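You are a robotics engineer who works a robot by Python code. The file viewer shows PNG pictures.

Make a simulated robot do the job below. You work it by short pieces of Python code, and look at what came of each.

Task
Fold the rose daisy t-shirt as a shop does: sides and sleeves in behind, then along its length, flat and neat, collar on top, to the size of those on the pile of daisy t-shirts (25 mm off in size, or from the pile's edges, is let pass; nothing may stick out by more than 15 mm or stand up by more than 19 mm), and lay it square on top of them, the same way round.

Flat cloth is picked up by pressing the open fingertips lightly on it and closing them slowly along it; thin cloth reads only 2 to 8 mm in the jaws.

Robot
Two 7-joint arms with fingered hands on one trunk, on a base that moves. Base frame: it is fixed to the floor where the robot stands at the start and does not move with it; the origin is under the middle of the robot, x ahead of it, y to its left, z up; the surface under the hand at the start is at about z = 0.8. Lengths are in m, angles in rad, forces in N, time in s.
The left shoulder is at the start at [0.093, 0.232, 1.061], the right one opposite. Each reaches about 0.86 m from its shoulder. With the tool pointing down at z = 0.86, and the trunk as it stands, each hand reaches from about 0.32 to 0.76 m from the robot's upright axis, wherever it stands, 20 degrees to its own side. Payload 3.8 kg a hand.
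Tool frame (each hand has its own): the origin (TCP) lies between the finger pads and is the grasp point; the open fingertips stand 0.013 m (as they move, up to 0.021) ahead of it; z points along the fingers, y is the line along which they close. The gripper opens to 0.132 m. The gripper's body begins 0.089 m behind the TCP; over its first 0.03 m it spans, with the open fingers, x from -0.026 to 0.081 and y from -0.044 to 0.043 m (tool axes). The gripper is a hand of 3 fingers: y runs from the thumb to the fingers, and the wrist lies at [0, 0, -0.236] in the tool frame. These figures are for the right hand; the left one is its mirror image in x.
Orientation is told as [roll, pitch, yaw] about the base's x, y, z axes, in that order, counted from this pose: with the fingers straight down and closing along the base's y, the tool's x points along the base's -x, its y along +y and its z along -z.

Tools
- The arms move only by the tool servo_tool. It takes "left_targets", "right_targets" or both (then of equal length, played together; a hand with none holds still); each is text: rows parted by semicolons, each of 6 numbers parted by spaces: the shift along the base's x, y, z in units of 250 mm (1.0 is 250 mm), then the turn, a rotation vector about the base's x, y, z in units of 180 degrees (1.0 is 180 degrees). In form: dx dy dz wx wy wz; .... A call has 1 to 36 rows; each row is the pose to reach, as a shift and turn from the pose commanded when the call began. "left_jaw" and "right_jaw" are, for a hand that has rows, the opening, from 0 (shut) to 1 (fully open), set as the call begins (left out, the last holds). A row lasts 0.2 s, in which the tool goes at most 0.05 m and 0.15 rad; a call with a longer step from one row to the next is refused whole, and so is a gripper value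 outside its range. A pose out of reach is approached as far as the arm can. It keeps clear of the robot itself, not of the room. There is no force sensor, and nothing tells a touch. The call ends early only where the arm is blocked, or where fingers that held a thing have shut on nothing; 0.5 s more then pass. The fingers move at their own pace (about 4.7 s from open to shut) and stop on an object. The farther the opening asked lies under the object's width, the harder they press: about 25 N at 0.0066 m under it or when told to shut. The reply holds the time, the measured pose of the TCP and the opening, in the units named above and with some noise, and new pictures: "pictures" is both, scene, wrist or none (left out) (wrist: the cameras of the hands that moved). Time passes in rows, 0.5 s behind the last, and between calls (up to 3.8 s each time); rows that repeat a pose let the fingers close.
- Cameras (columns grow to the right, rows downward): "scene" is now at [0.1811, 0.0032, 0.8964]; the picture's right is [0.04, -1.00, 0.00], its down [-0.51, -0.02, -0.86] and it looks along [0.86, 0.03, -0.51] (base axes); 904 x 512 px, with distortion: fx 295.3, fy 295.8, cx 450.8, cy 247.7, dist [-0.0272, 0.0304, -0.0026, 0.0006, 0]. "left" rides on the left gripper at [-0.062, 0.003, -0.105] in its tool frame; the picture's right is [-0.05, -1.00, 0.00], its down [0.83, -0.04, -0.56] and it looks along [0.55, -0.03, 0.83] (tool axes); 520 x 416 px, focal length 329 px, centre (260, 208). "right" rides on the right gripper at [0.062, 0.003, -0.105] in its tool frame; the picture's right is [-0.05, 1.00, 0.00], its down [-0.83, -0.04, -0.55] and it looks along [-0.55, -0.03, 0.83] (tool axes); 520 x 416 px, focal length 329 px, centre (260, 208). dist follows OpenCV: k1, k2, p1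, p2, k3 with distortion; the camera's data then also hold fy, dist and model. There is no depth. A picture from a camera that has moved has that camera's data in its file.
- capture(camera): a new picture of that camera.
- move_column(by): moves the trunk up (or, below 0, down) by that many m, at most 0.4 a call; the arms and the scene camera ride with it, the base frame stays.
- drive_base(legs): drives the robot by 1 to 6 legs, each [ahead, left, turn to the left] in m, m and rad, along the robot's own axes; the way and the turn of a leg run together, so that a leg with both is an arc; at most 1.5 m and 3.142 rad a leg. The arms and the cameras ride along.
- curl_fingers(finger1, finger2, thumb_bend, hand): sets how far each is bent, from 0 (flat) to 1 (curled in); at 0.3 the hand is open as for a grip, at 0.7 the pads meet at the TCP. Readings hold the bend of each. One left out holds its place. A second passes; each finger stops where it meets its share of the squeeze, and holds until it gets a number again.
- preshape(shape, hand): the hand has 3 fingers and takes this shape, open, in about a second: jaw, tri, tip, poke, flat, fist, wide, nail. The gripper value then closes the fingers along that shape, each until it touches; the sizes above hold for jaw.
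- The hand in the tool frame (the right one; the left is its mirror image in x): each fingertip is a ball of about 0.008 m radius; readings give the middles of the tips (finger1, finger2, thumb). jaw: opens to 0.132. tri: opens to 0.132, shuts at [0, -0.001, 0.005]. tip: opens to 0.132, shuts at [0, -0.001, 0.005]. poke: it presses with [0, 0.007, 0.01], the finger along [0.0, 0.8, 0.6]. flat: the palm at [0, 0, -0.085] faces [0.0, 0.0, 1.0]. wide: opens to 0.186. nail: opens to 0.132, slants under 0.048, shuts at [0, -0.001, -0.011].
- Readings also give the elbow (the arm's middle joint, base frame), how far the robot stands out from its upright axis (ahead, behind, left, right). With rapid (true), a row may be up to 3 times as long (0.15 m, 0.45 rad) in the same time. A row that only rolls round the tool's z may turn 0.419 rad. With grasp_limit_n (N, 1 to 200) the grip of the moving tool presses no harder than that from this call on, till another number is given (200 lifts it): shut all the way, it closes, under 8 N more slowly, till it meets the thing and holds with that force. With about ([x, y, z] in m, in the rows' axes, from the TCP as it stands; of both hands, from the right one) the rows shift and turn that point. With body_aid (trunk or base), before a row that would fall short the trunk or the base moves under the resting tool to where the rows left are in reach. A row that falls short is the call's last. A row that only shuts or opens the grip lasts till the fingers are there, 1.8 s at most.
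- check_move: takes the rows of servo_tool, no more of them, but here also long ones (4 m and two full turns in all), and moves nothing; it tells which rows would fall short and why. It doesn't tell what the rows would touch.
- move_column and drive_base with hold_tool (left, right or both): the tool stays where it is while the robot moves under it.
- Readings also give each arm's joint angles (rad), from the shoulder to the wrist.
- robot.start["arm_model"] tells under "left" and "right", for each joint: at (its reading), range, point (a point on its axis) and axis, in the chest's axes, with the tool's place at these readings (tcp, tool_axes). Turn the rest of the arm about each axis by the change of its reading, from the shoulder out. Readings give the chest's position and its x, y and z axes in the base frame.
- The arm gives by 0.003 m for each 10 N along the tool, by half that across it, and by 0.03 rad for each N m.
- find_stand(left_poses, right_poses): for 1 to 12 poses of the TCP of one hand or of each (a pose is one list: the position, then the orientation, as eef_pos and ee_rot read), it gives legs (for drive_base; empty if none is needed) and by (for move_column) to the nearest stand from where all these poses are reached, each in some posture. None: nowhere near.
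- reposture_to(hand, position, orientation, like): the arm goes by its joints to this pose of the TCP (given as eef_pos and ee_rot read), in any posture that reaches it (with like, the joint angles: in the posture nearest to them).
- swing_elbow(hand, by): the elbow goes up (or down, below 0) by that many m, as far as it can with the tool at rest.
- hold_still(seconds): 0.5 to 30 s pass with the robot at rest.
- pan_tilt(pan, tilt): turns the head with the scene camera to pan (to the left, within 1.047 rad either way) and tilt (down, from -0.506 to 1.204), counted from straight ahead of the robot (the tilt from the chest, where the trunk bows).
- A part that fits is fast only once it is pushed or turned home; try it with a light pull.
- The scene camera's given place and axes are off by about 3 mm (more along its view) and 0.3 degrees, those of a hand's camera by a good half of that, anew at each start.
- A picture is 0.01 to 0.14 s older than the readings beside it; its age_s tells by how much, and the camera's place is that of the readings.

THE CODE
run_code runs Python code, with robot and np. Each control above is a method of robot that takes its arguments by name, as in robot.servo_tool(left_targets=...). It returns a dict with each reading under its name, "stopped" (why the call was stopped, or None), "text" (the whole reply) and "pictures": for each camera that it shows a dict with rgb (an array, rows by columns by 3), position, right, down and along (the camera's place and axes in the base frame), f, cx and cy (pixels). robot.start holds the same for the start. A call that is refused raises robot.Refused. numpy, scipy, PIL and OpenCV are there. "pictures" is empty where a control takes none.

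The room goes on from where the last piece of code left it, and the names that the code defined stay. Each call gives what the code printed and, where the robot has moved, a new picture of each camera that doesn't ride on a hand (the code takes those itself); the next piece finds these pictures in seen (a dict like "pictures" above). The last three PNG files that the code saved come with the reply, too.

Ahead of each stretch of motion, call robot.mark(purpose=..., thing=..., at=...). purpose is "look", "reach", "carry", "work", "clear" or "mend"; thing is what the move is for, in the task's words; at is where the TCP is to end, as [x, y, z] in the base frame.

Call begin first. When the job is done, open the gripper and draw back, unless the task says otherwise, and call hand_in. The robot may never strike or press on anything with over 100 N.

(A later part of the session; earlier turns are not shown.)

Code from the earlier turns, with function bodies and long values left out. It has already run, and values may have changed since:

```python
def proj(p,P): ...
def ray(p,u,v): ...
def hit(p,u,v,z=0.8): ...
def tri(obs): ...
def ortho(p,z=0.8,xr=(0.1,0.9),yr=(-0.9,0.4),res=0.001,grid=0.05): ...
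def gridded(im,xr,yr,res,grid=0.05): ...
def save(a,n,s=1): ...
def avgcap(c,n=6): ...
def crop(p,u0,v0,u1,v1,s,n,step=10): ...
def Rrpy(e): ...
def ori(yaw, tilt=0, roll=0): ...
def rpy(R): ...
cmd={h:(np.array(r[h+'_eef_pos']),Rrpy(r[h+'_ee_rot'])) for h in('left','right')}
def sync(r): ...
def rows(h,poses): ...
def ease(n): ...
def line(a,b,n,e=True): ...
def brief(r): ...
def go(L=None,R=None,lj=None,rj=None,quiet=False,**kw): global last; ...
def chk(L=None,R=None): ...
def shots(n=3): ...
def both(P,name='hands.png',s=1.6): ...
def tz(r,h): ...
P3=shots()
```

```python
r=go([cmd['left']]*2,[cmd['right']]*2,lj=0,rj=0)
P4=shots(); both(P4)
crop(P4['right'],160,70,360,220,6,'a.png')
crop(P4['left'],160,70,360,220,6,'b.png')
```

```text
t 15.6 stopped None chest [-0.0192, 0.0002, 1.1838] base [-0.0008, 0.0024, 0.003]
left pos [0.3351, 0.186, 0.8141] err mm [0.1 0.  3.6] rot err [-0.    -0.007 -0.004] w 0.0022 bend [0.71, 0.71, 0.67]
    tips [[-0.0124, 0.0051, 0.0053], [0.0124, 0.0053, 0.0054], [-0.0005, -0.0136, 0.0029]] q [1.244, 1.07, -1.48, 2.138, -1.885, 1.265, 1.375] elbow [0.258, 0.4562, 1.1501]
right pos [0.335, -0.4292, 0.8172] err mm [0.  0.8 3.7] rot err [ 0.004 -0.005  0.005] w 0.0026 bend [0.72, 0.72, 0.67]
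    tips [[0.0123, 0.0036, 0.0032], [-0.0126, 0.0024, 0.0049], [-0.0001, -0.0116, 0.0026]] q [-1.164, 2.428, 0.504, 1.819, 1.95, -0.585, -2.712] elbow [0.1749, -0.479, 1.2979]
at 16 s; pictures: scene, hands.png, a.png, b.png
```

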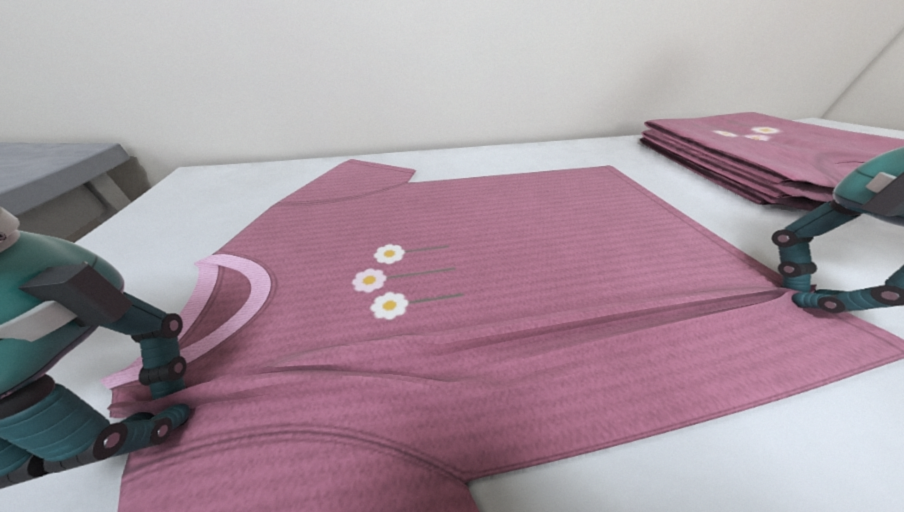

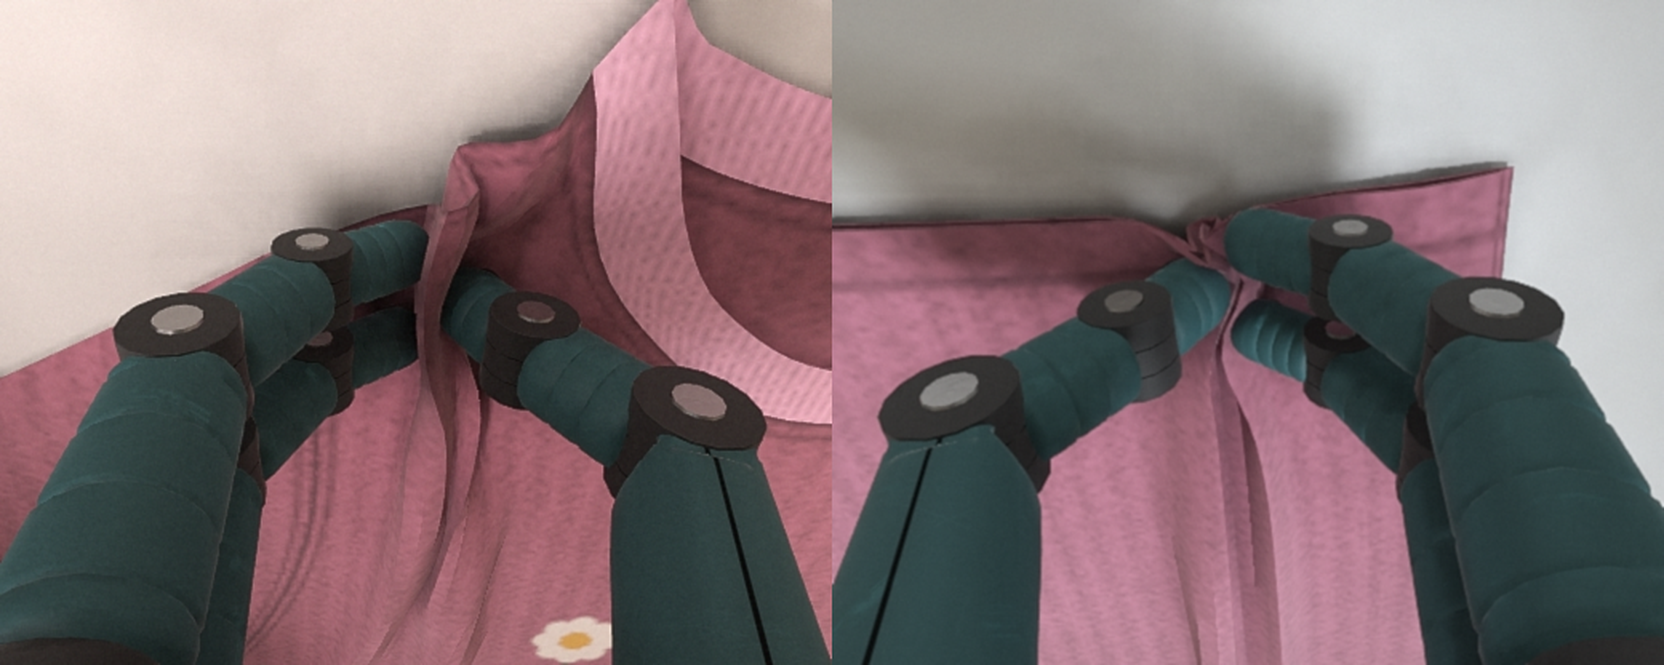

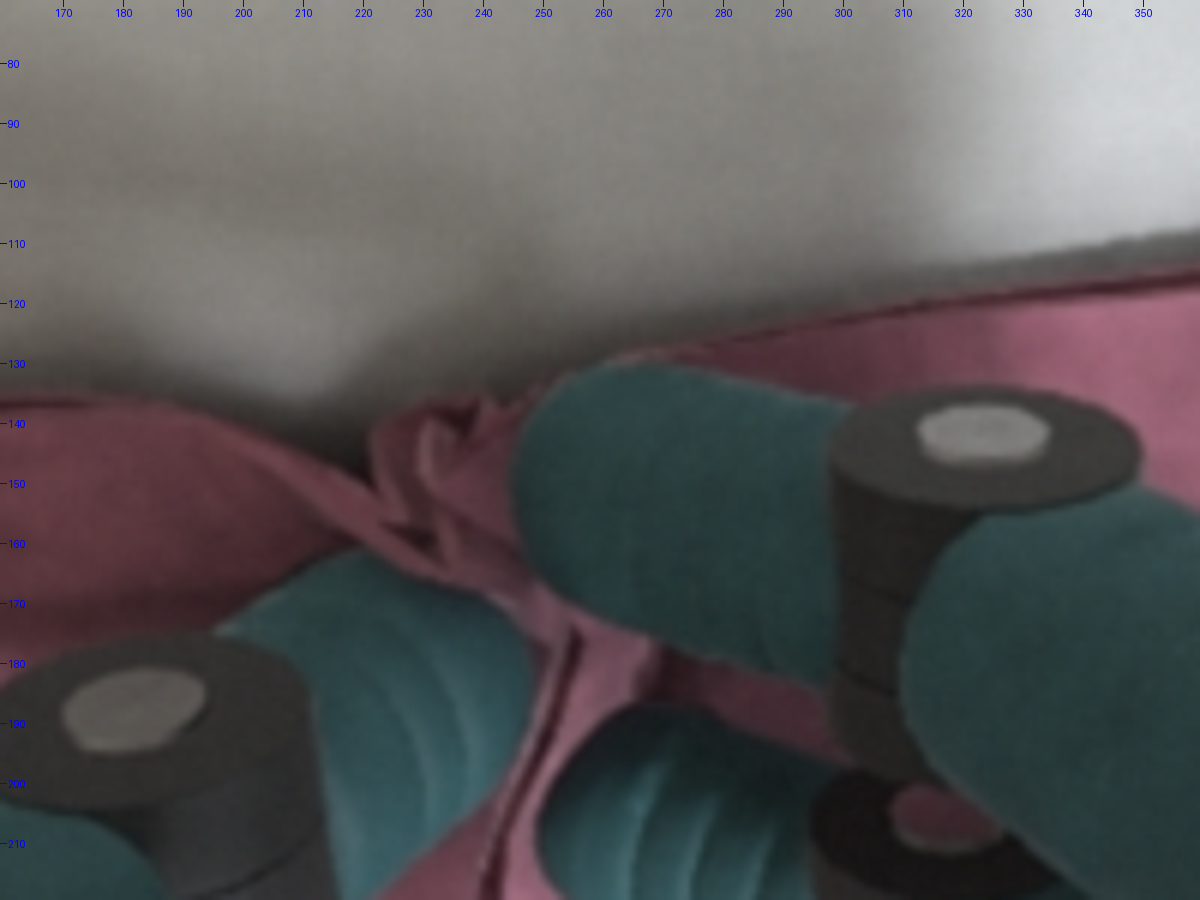

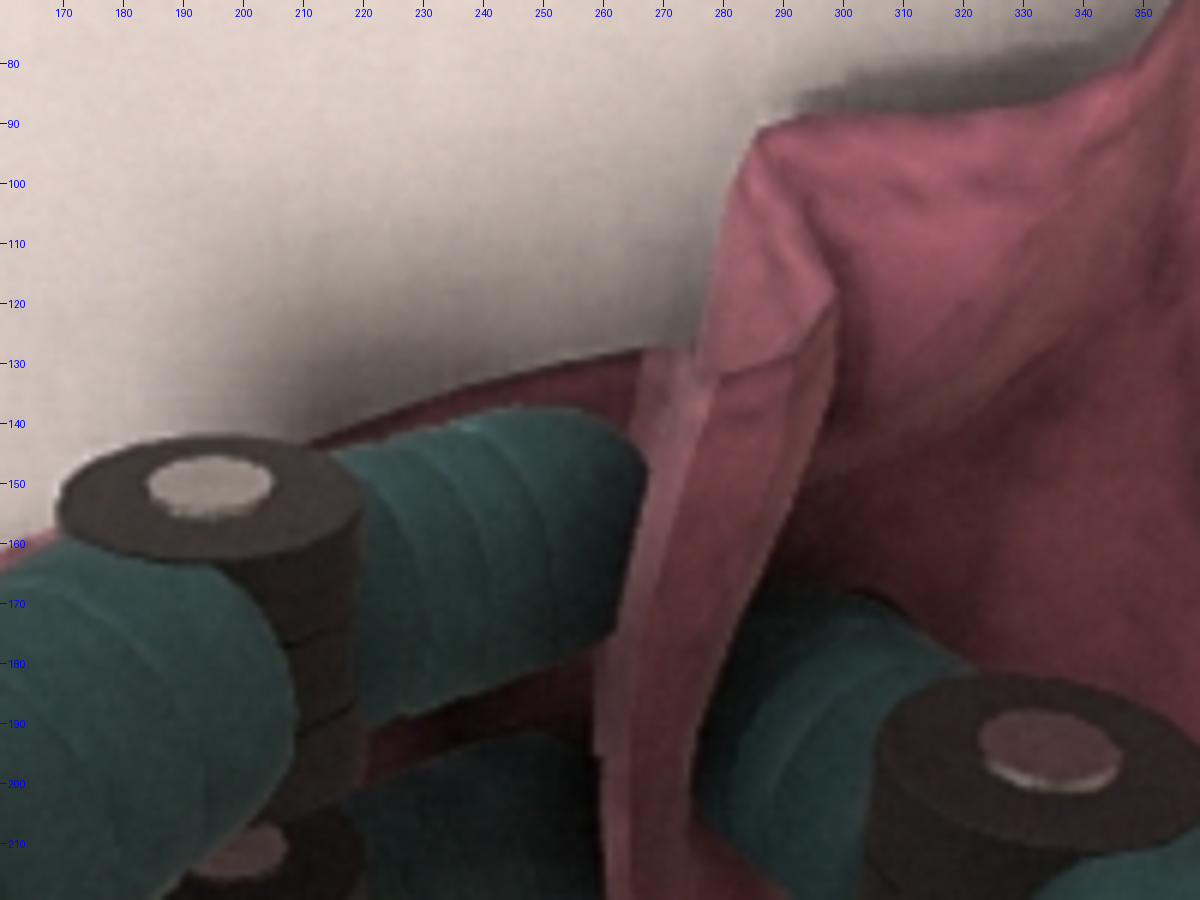

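```python
robot.mark(purpose="work",thing="rose daisy t-shirt, fold sides and sleeves in behind",at=[0.335,0.186,1.36])
r=go(line(cmd['left'],((0.338,0.187,0.93),ori(90,5)),7),line(cmd['right'],((0.338,-0.431,0.933),ori(90,5)),7))
P5=shots(); both(P5)
```

```text
t 17.6 stopped None chest [-0.0178, -0.0, 1.1833] base [-0.0008, 0.0024, 0.003]
left pos [0.3374, 0.1872, 0.9306] err mm [-0.6  0.2  0.6] rot err [-0.002 -0.004  0.   ] w 0.0019 bend [0.71, 0.71, 0.67]
    tips [[-0.0124, 0.0051, 0.0053], [0.0124, 0.0053, 0.0054], [-0.0005, -0.0136, 0.0029]] q [1.445, 1.225, -1.351, 2.339, -1.707, 1.379, 1.443] elbow [0.2448, 0.4729, 1.22]
right pos [0.3373, -0.4309, 0.9334] err mm [-0.7  0.1  0.4] rot err [0.004 0.    0.005] w 0.0019 bend [0.72, 0.72, 0.67]
    tips [[0.0118, 0.0032, 0.0042], [-0.0126, 0.0024, 0.0049], [-0.0005, -0.0109, 0.0028]] q [-0.595, 2.08, 0.37, 2.033, 1.798, -0.949, -2.641] elbow [0.0741, -0.527, 1.3159]
at 18 s; pictures: scene, hands.png
```

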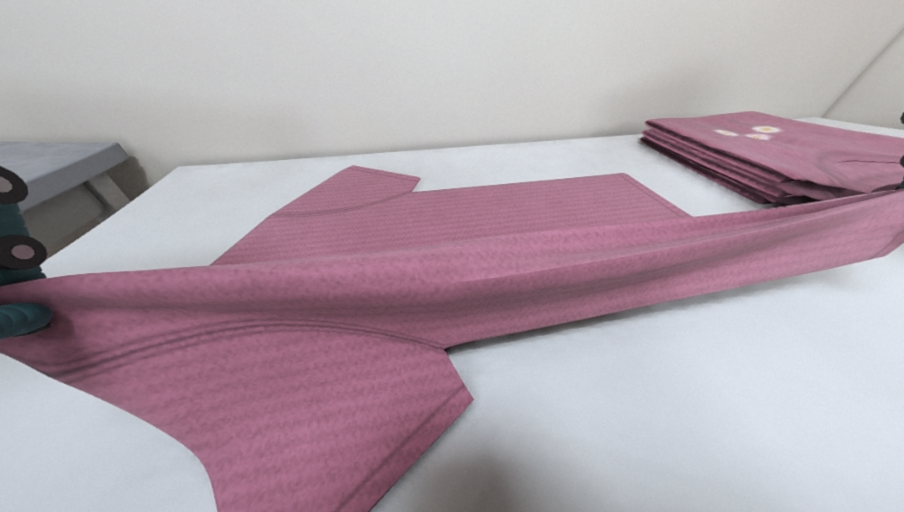

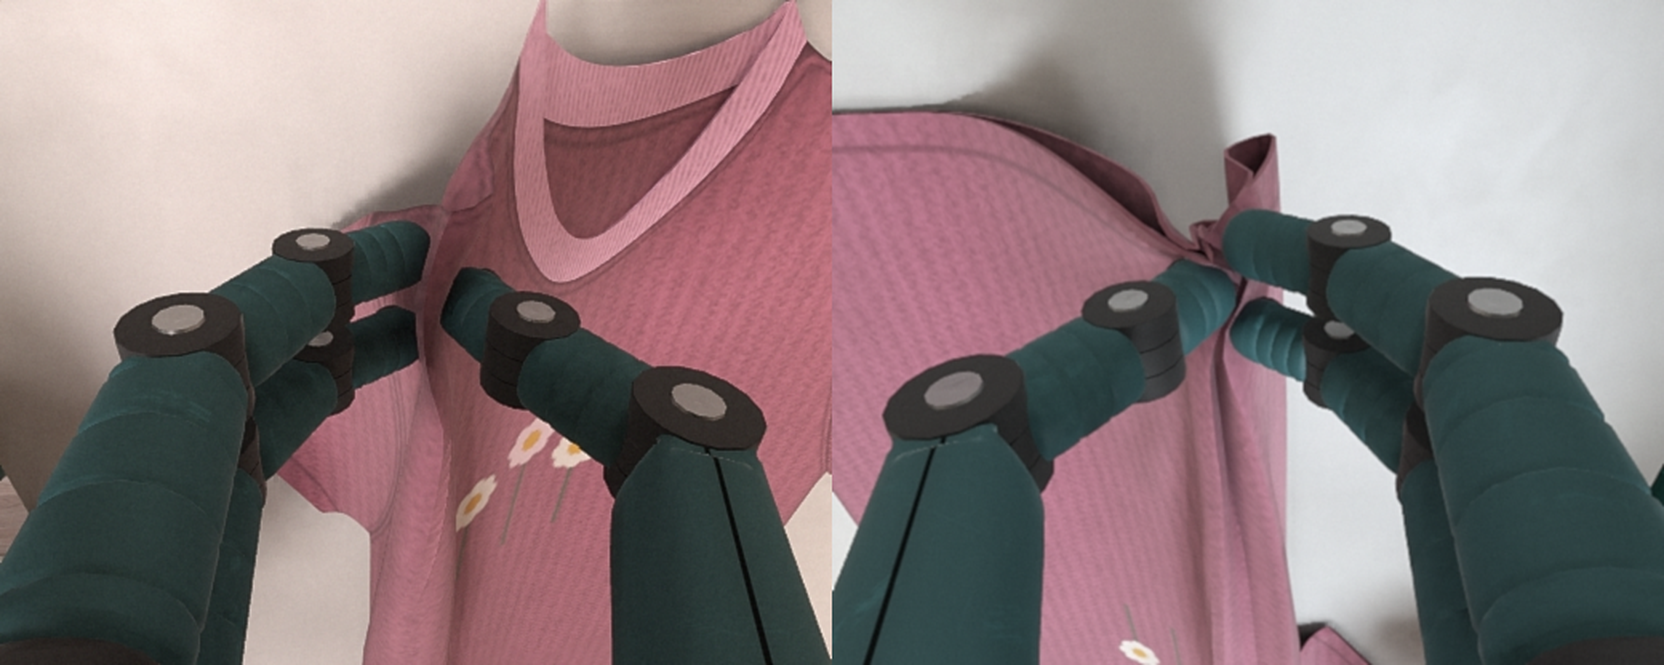

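```python
r=go(line(cmd['left'],((0.37,0.190,1.13),ori(90,25)),10),line(cmd['right'],((0.37,-0.434,1.133),ori(90,25)),10))
P6=shots(); both(P6)
```

```text
t 20.7 stopped None chest [-0.019, 0.0003, 1.1838] base [-0.0008, 0.0024, 0.003]
left pos [0.3695, 0.1897, 1.1303] err mm [-0.5 -0.3  0.3] rot err [-0.003  0.003 -0.004] w 0.0019 bend [0.71, 0.71, 0.67]
    tips [[-0.0118, 0.0038, 0.0048], [0.0124, 0.0053, 0.0054], [-0.0005, -0.0136, 0.0029]] q [1.81, 1.388, -1.105, 2.374, -1.477, 1.552, 1.419] elbow [0.203, 0.4801, 1.315]
right pos [0.3695, -0.4339, 1.1339] err mm [-0.5  0.1  0.9] rot err [-0.002  0.     0.001] w 0.0019 bend [0.72, 0.72, 0.68]
    tips [[0.0118, 0.0032, 0.0042], [-0.0119, 0.0032, 0.0047], [-0.0005, -0.0109, 0.0028]] q [-0.209, 1.717, 0.775, 2.054, 1.705, -1.517, -2.611] elbow [0.019, -0.5601, 1.2451]
at 21 s; pictures: scene, hands.png
```

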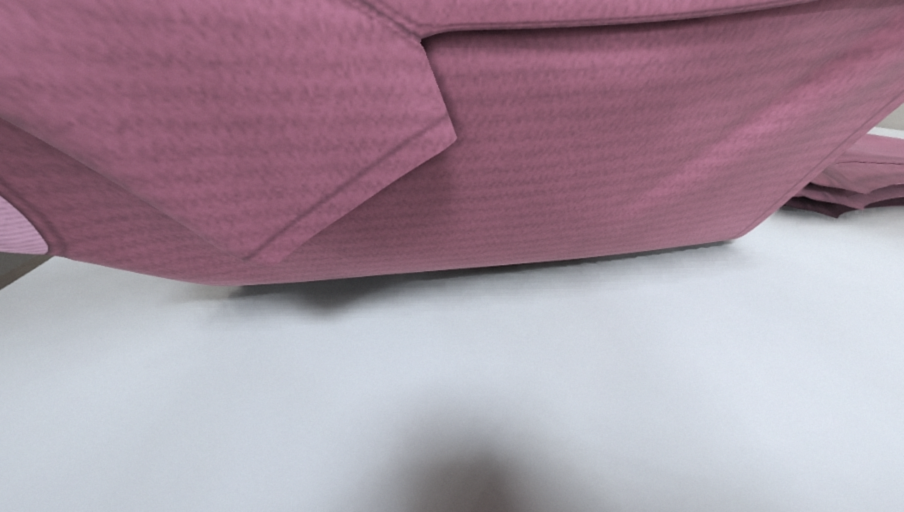

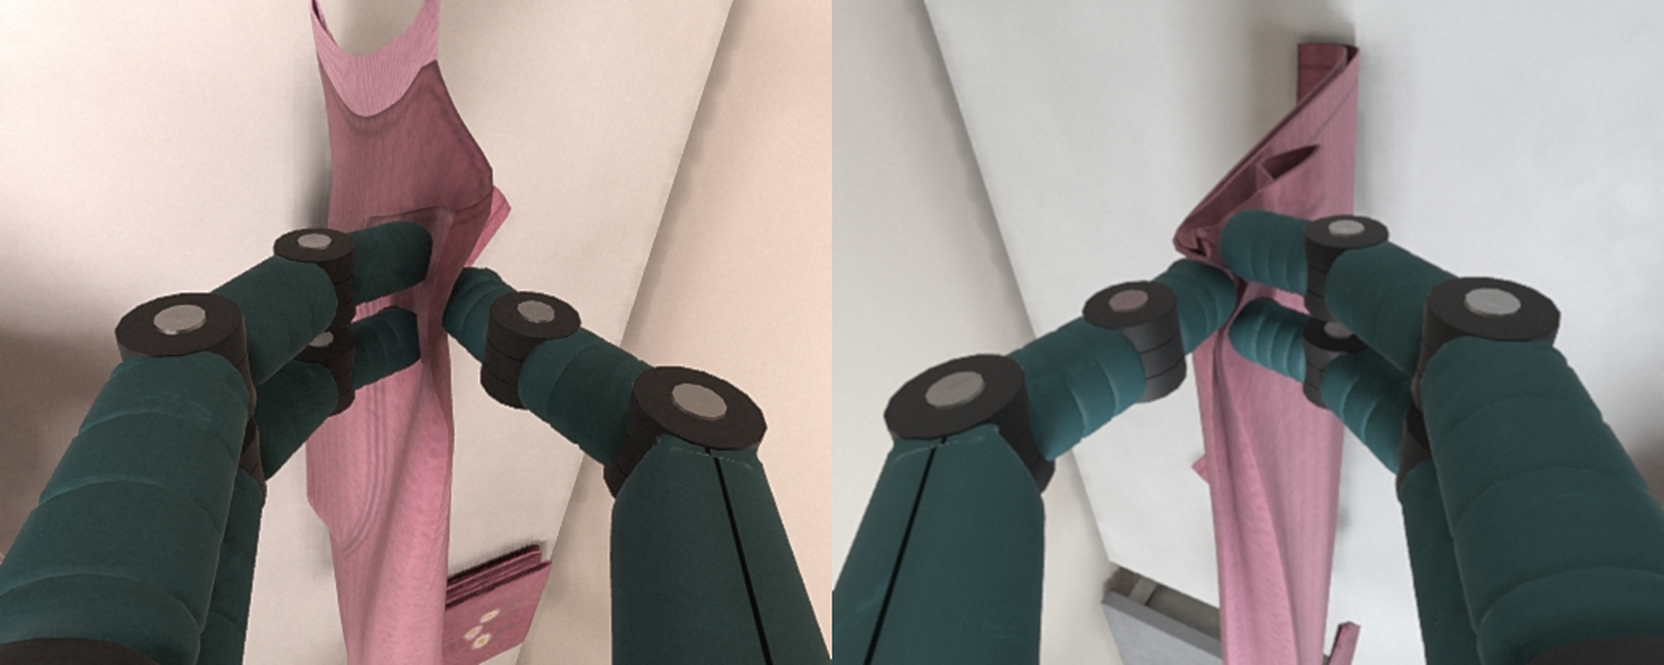

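```python
r=go(line(cmd['left'],((0.36,0.192,1.35),ori(90,38)),10),line(cmd['right'],((0.36,-0.436,1.353),ori(90,38)),10))
P7=shots(); both(P7)
```

```text
t 24.3 stopped None chest [-0.0181, 0.0001, 1.1839] base [-0.0008, 0.0024, 0.003]
left pos [0.36, 0.1917, 1.3499] err mm [ 0.  -0.3 -0.1] rot err [ 0.002  0.005 -0.004] w 0.0019 bend [0.72, 0.71, 0.67]
    tips [[-0.0118, 0.0038, 0.0048], [0.0124, 0.0053, 0.0054], [-0.0005, -0.0136, 0.0029]] q [2.255, 1.354, -0.998, 2.016, -1.288, 1.838, 1.234] elbow [0.174, 0.452, 1.3949]
right pos [0.3599, -0.4348, 1.3533] err mm [-0.1  1.2  0.3] rot err [-0.     0.002  0.001] w 0.0017 bend [0.72, 0.72, 0.68]
    tips [[0.0118, 0.0032, 0.0042], [-0.0119, 0.0032, 0.0047], [-0.0005, -0.0109, 0.0028]] q [0.045, 1.953, 0.984, 1.677, 1.868, -1.745, -2.709] elbow [0.0331, -0.533, 1.322]
at 25 s; pictures: scene, hands.png
```

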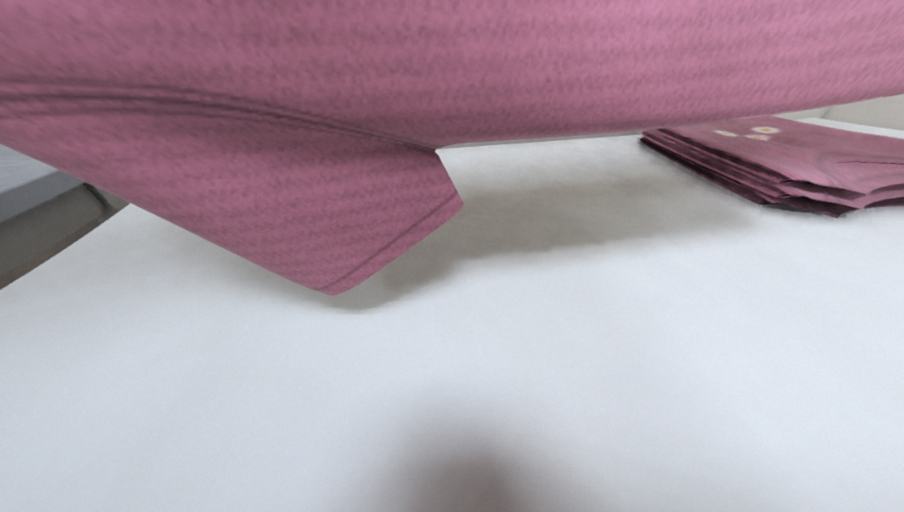

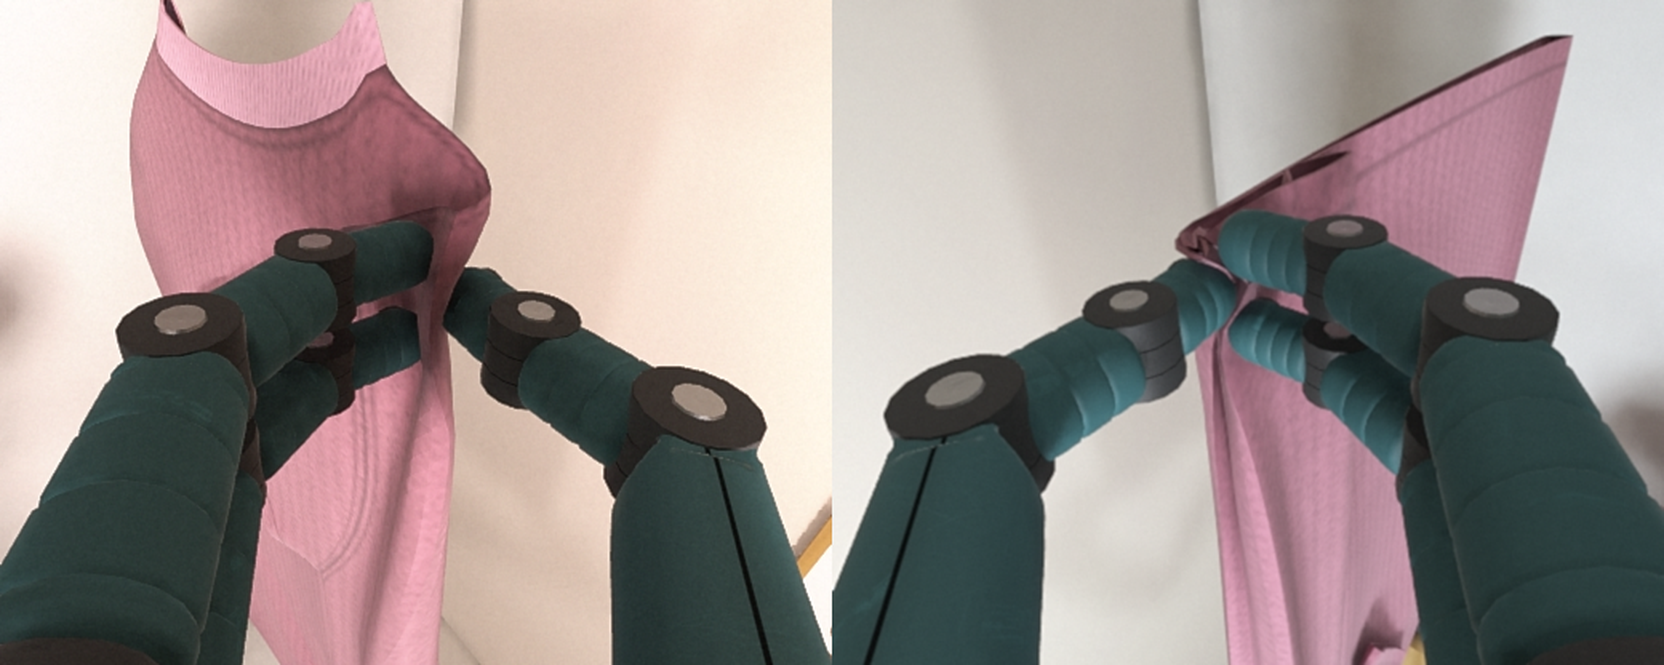

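```python
def hitp(p,u,v,axis,val):
    d=ray(p,u,v); t=(val-p['position'][axis])/d[axis]
    return (p['position']+t*d).round(4)
S7=avgcap('scene',2)
print(S7['position'])
for n,(u,v) in dict(tip=(335,295),corner=(464,205),armpit=(435,149),edge=(640,134),edge2=(903,95)).items():
    print(n,[hitp(S7,u,v,0,x) for x in(0.36,0.38,0.40)])
print('hem corner',tri([(P7['right'],(1572-832)/1.6,37/1.6)]*1+[(P7['right'],(1572-832)/1.6+.01,37/1.6)]) if 0 else hitp(P7['right'],(1572-832)/1.6,37/1.6,1,-0.452))
crop(S7,230,120,500,330,5,'a.png')
```

```text
[ 0.1923 -0.017   1.0554]
tip [array([0.36  , 0.0402, 0.8848]), array([0.38  , 0.047 , 0.8644]), array([0.4   , 0.0538, 0.8441])]
corner [array([ 0.36  , -0.06  ,  0.9526]), array([ 0.38  , -0.0651,  0.9403]), array([ 0.4   , -0.0702,  0.9281])]
armpit [array([ 0.36  , -0.0415,  0.9921]), array([ 0.38  , -0.0444,  0.9846]), array([ 0.4   , -0.0473,  0.9771])]
edge [array([ 0.36  , -0.1769,  0.9919]), array([ 0.38  , -0.196 ,  0.9844]), array([ 0.4   , -0.2151,  0.9768])]
edge2 [array([ 0.36  , -0.361 ,  0.9979]), array([ 0.38  , -0.4021,  0.991 ]), array([ 0.4   , -0.4431,  0.9842])]
hem corner [ 0.3744 -0.452   0.9606]
at 25 s; pictures: a.png
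```

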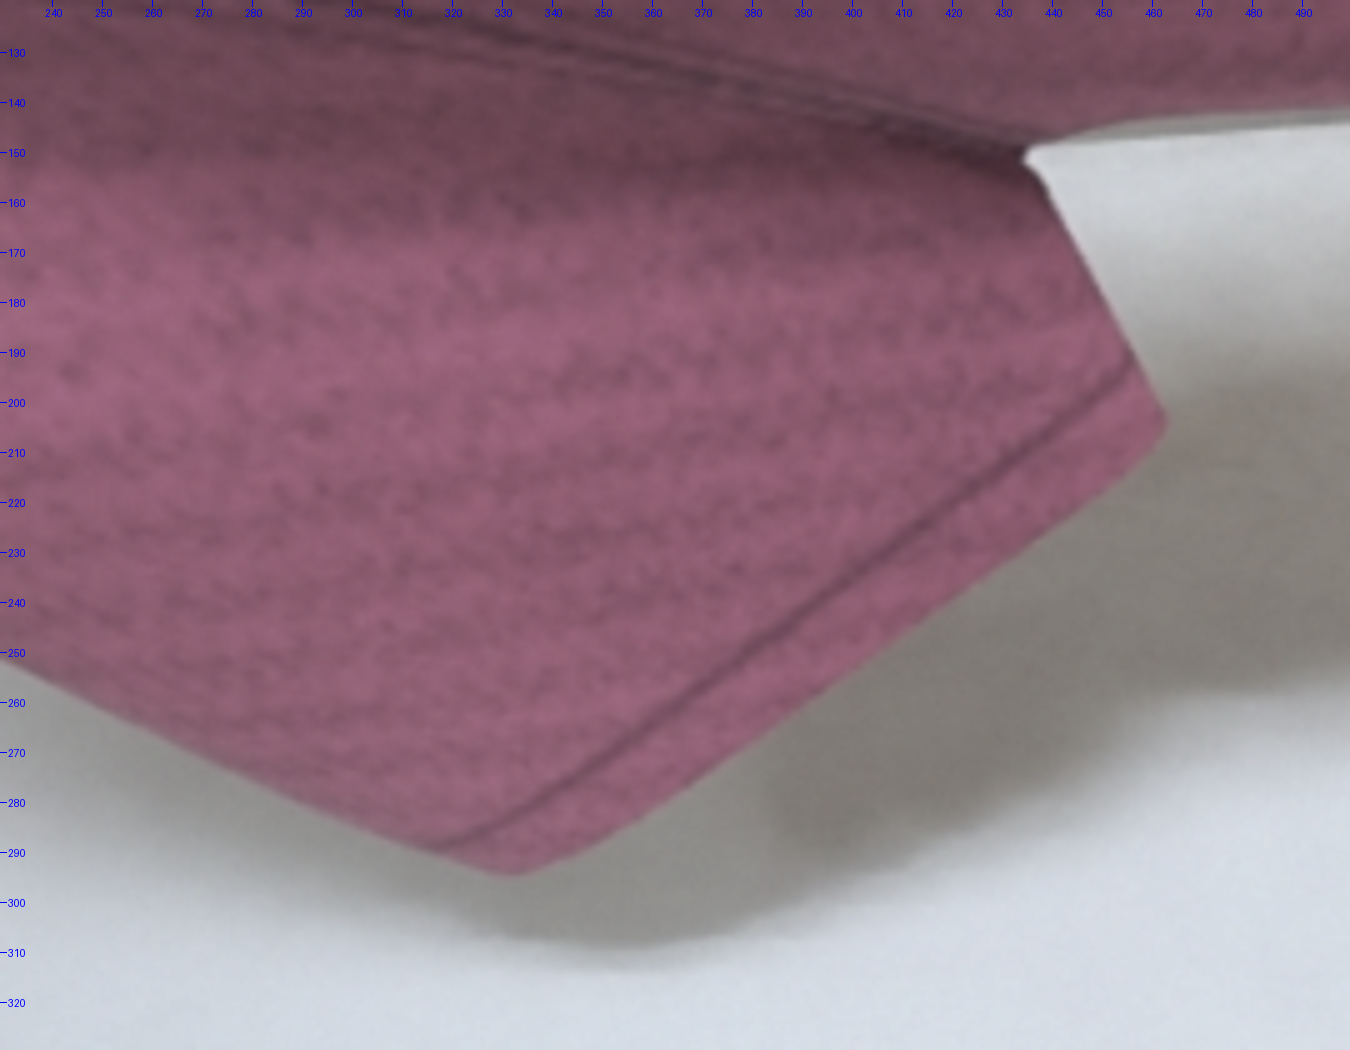

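```python
from scipy.interpolate import PchipInterpolator
def curve(way,n,e=True):
    # way: rows of params; spaced by arc length of the first two (x,z)
    W=np.array(way,float); s=np.r_[0,np.cumsum(np.linalg.norm(np.diff(W[:,:2],axis=0),axis=1))]
    T=(ease(n) if e else np.arange(1,n+1)/n)*s[-1]
    return PchipInterpolator(s,W)(np.minimum(T,s[-1]))
def pair(C,yl=0.192,yr=-0.436,dz=0.003):
    return [((x,yl,z),ori(90,t)) for x,z,t in C],[((x,yr,z+dz),ori(90,t)) for x,z,t in C]
C=curve([(0.36,1.35,38),(0.375,1.315,38),(0.45,1.265,38),(0.56,1.17,38),(0.655,1.08,38)],18)
r=go(*pair(C))
P8=shots(); both(P8)
save(ortho(P8['scene'],z=0.803,xr=(0.2,0.8),yr=(-0.6,0.35),res=0.0007),'a.png')
```

```text
t 29.5 stopped None chest [-0.0178, -0.0003, 1.1835] base [-0.0008, 0.0024, 0.003]
left pos [0.655, 0.1916, 1.0794] err mm [ 0.  -0.4 -0.6] rot err [ 0.004  0.    -0.006] w 0.0019 bend [0.72, 0.71, 0.67]
    tips [[-0.0118, 0.0038, 0.0048], [0.0124, 0.0053, 0.0054], [-0.0005, -0.0136, 0.0029]] q [1.674, 0.995, -1.316, 1.515, -1.937, 1.182, 0.976] elbow [0.2969, 0.4022, 1.255]
right pos [0.6547, -0.4365, 1.0823] err mm [-0.3 -0.5 -0.7] rot err [ 0.003 -0.002  0.   ] w 0.0017 bend [0.72, 0.72, 0.68]
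    tips [[0.0118, 0.0032, 0.0042], [-0.0119, 0.0032, 0.0047], [-0.0005, -0.0109, 0.0028]] q [-1.162, 2.562, 1.047, 1.059, 2.103, -0.714, -3.011] elbow [0.2129, -0.439, 1.309]
at 30 s; pictures: scene, hands.png, a.png
```

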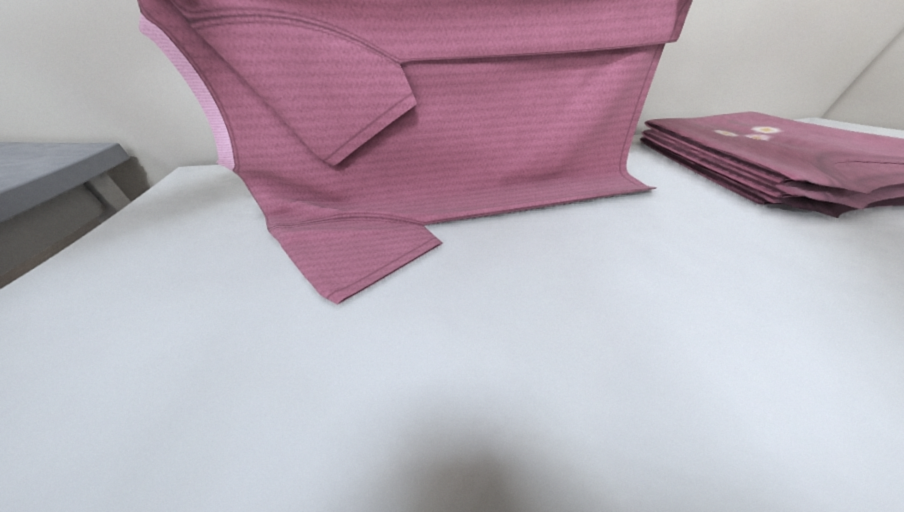

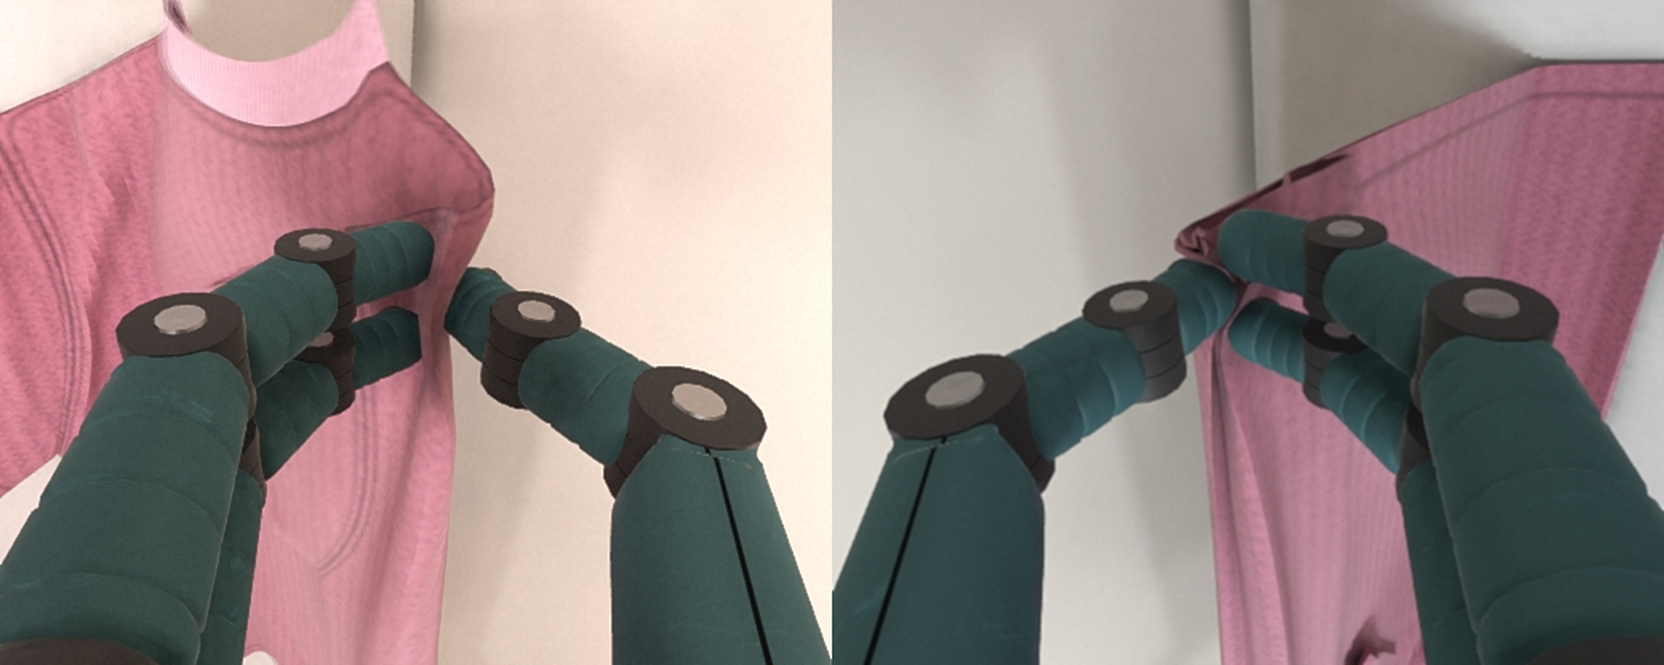

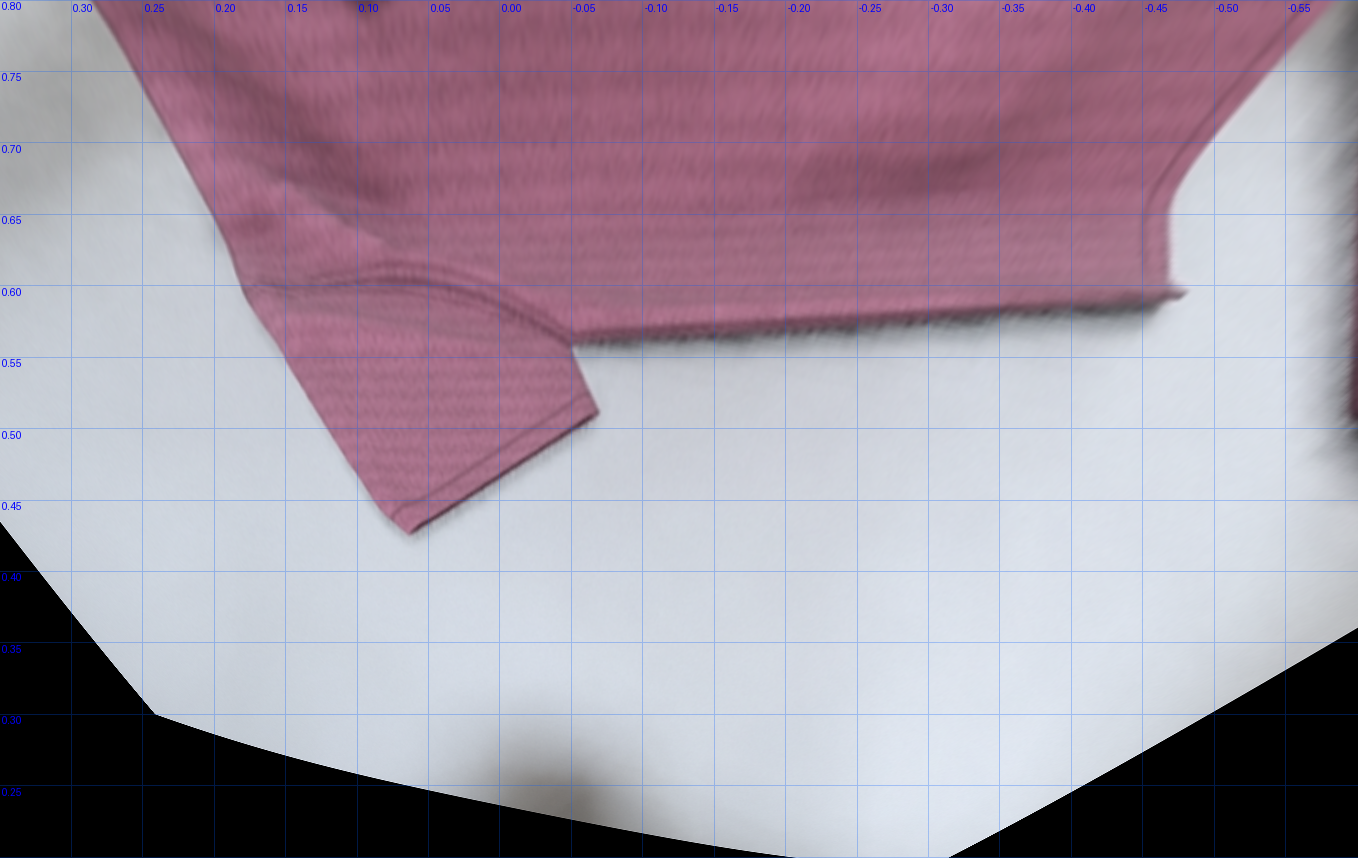

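```python
S8=avgcap('scene',6)
crop(S8,520,140,680,230,8,'a.png')
crop(S8,120,0,460,320,4,'b.png',20)
crop(S8,400,0,720,240,4,'c.png',20)
for n,(u,v) in dict(tip=(339,303),corner=(442,243),armpit=(424,224),hemc=(656,188),hemc2=(650,191)).items(): print(n,hit(S8,u,v,0.803).round(4))
print(hit(P8['right'],(1535-832)/1.6,63/1.6,0.805),hit(P8['right'],519,64/1.6,0.805),hit(P8['right'],(1615-832)/1.6,400/1.6,0.805),hit(P8['right'],519,225/1.6,0.805))
print(hit(P8['left'],58/1.6,455/1.6,0.805),hit(P8['left'],0,113/1.6,0.805))
C=curve([(0.655,1.08,38),(0.63,1.02,38),(0.52,0.925,35),(0.42,0.85,28),(0.37,0.825,20)],12)
chk(*pair(C))
```

```text
tip [0.4268 0.0619 0.803 ]
corner [ 0.5103 -0.0688  0.803 ]
armpit [ 0.5613 -0.0504  0.803 ]
hemc [ 0.5916 -0.4773  0.803 ]
hemc2 [ 0.5839 -0.4587  0.803 ]
[ 0.66574451 -0.44943682  0.805     ] [ 0.60681933 -0.45088742  0.805     ] [ 0.5685559  -0.24770583  0.805     ] [ 0.58124061 -0.37076163  0.805     ]
[ 0.56063262 -0.03758579  0.805     ] [0.59945919 0.18769316 0.805     ]
every row is in reach
left fingertips at the last pose, as now bent (base frame): [[0.368, 0.204, 0.819], [0.367, 0.18, 0.819], [0.383, 0.192, 0.826]]
right fingertips at the last pose, as now bent (base frame): [[0.368, -0.448, 0.824], [0.368, -0.424, 0.824], [0.381, -0.436, 0.83]]
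at 31 s; pictures: scene, a.png, b.png, c.png
```

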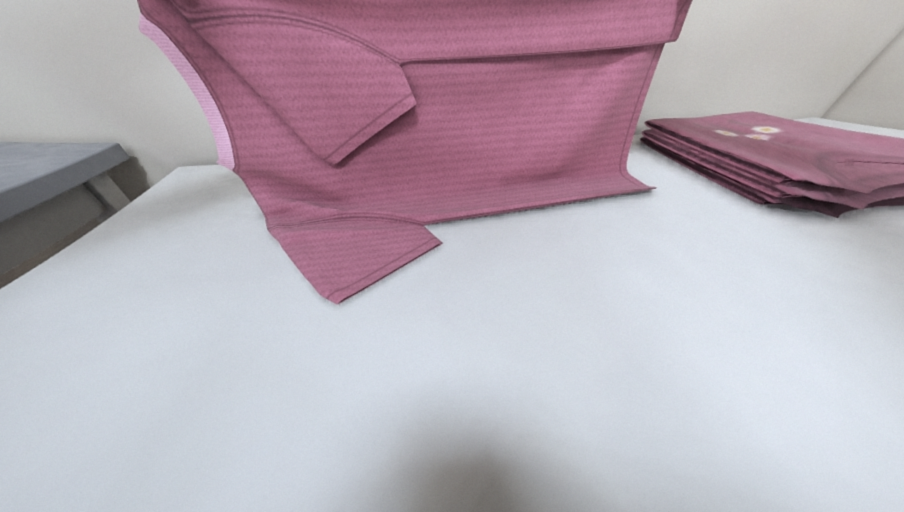

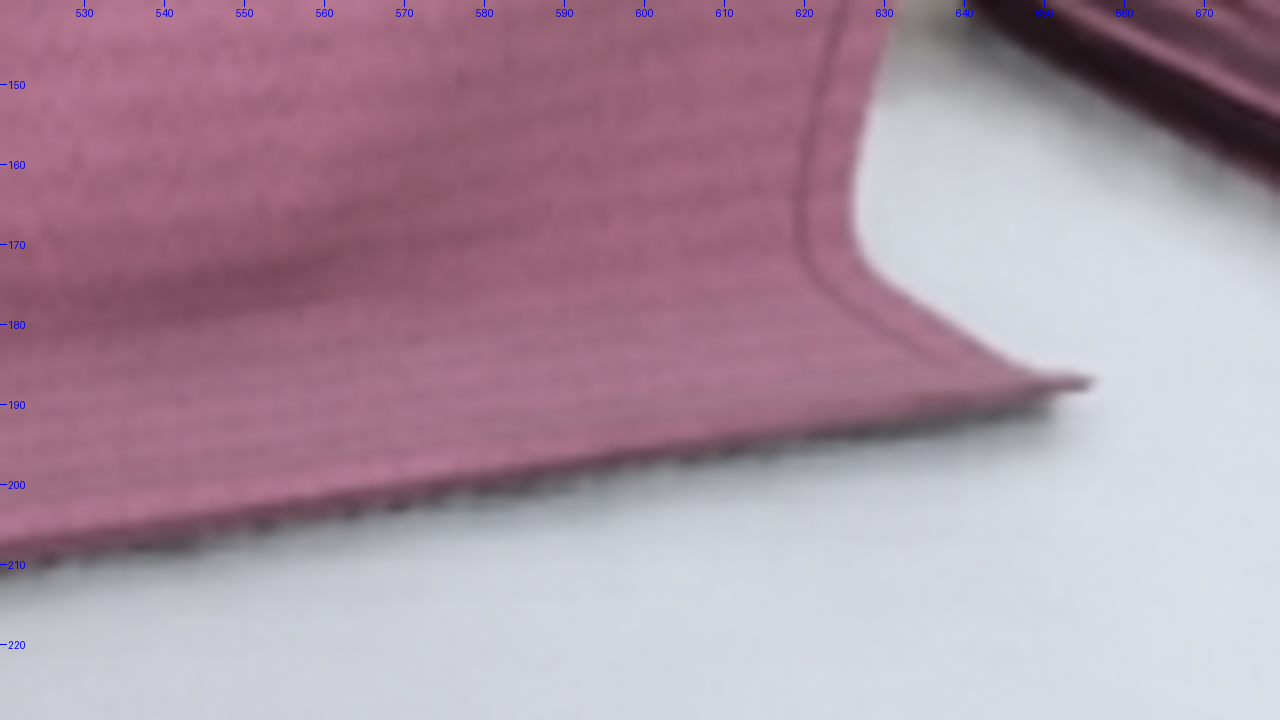

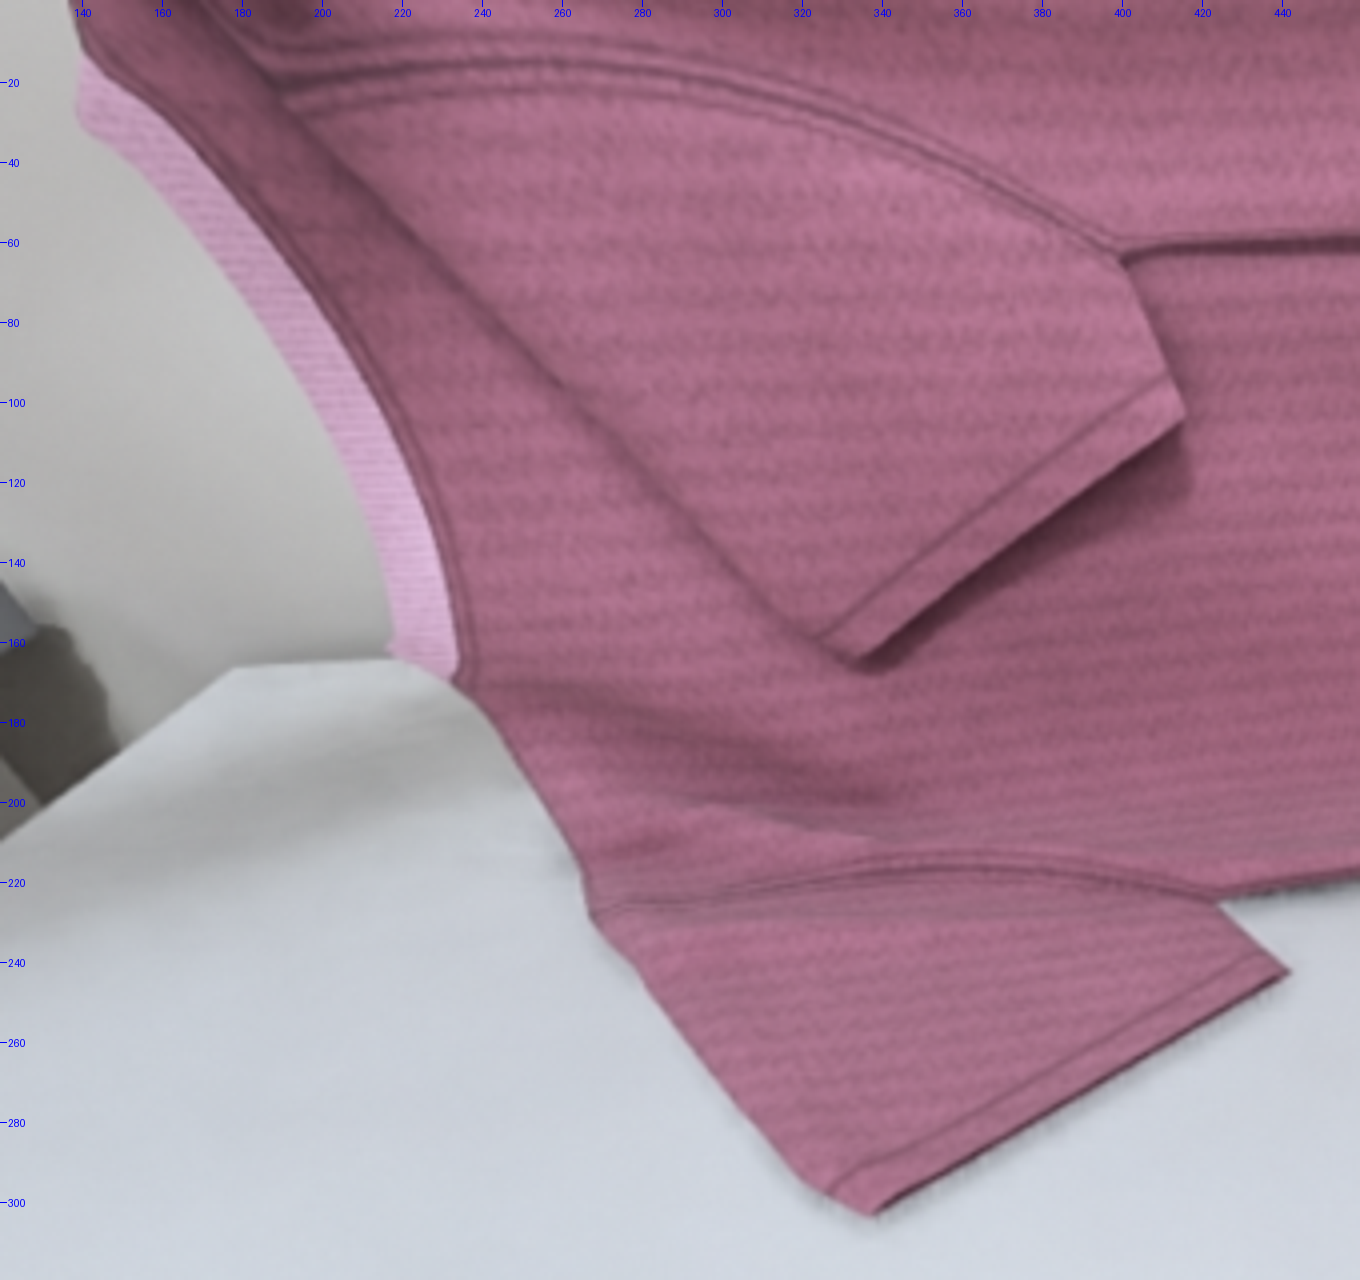

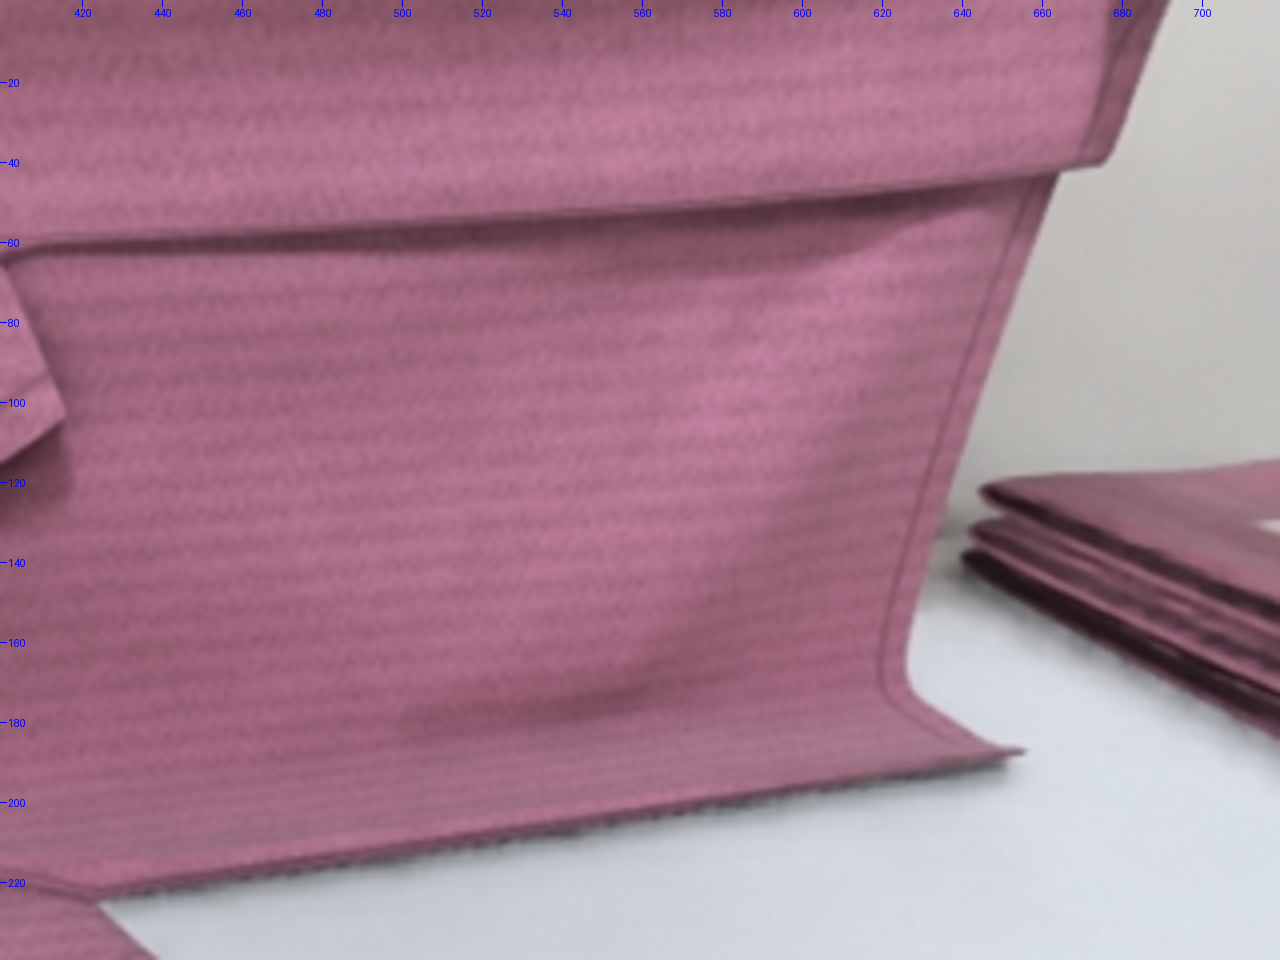

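```python
C=curve([(0.655,1.08,38),(0.648,1.05,38),(0.628,1.018,37),(0.585,0.98,35),(0.54,0.942,33)],12)
r=go(*pair(C))
P9=shots(); both(P9)
```

```text
t 34.2 stopped None chest [-0.0178, -0.0001, 1.1835] base [-0.0008, 0.0024, 0.003]
left pos [0.5398, 0.1918, 0.9425] err mm [-0.2 -0.2  0.5] rot err [ 0.004 -0.006 -0.002] w 0.0019 bend [0.72, 0.71, 0.67]
    tips [[-0.0118, 0.0038, 0.0048], [0.0124, 0.0053, 0.0054], [-0.0005, -0.0136, 0.0029]] q [1.47, 1.108, -1.429, 1.97, -2.187, 1.161, 1.363] elbow [0.2711, 0.447, 1.21]
right pos [0.5401, -0.4358, 0.945] err mm [0.1 0.2 0. ] rot err [ 0.002 -0.005  0.001] w 0.0017 bend [0.72, 0.72, 0.68]
    tips [[0.0118, 0.0032, 0.0042], [-0.0119, 0.0032, 0.0047], [-0.0005, -0.0109, 0.0028]] q [-1.058, 2.405, 0.658, 1.62, 1.702, -0.361, -2.527] elbow [0.1702, -0.4762, 1.3158]
at 34 s; pictures: scene, hands.png
```

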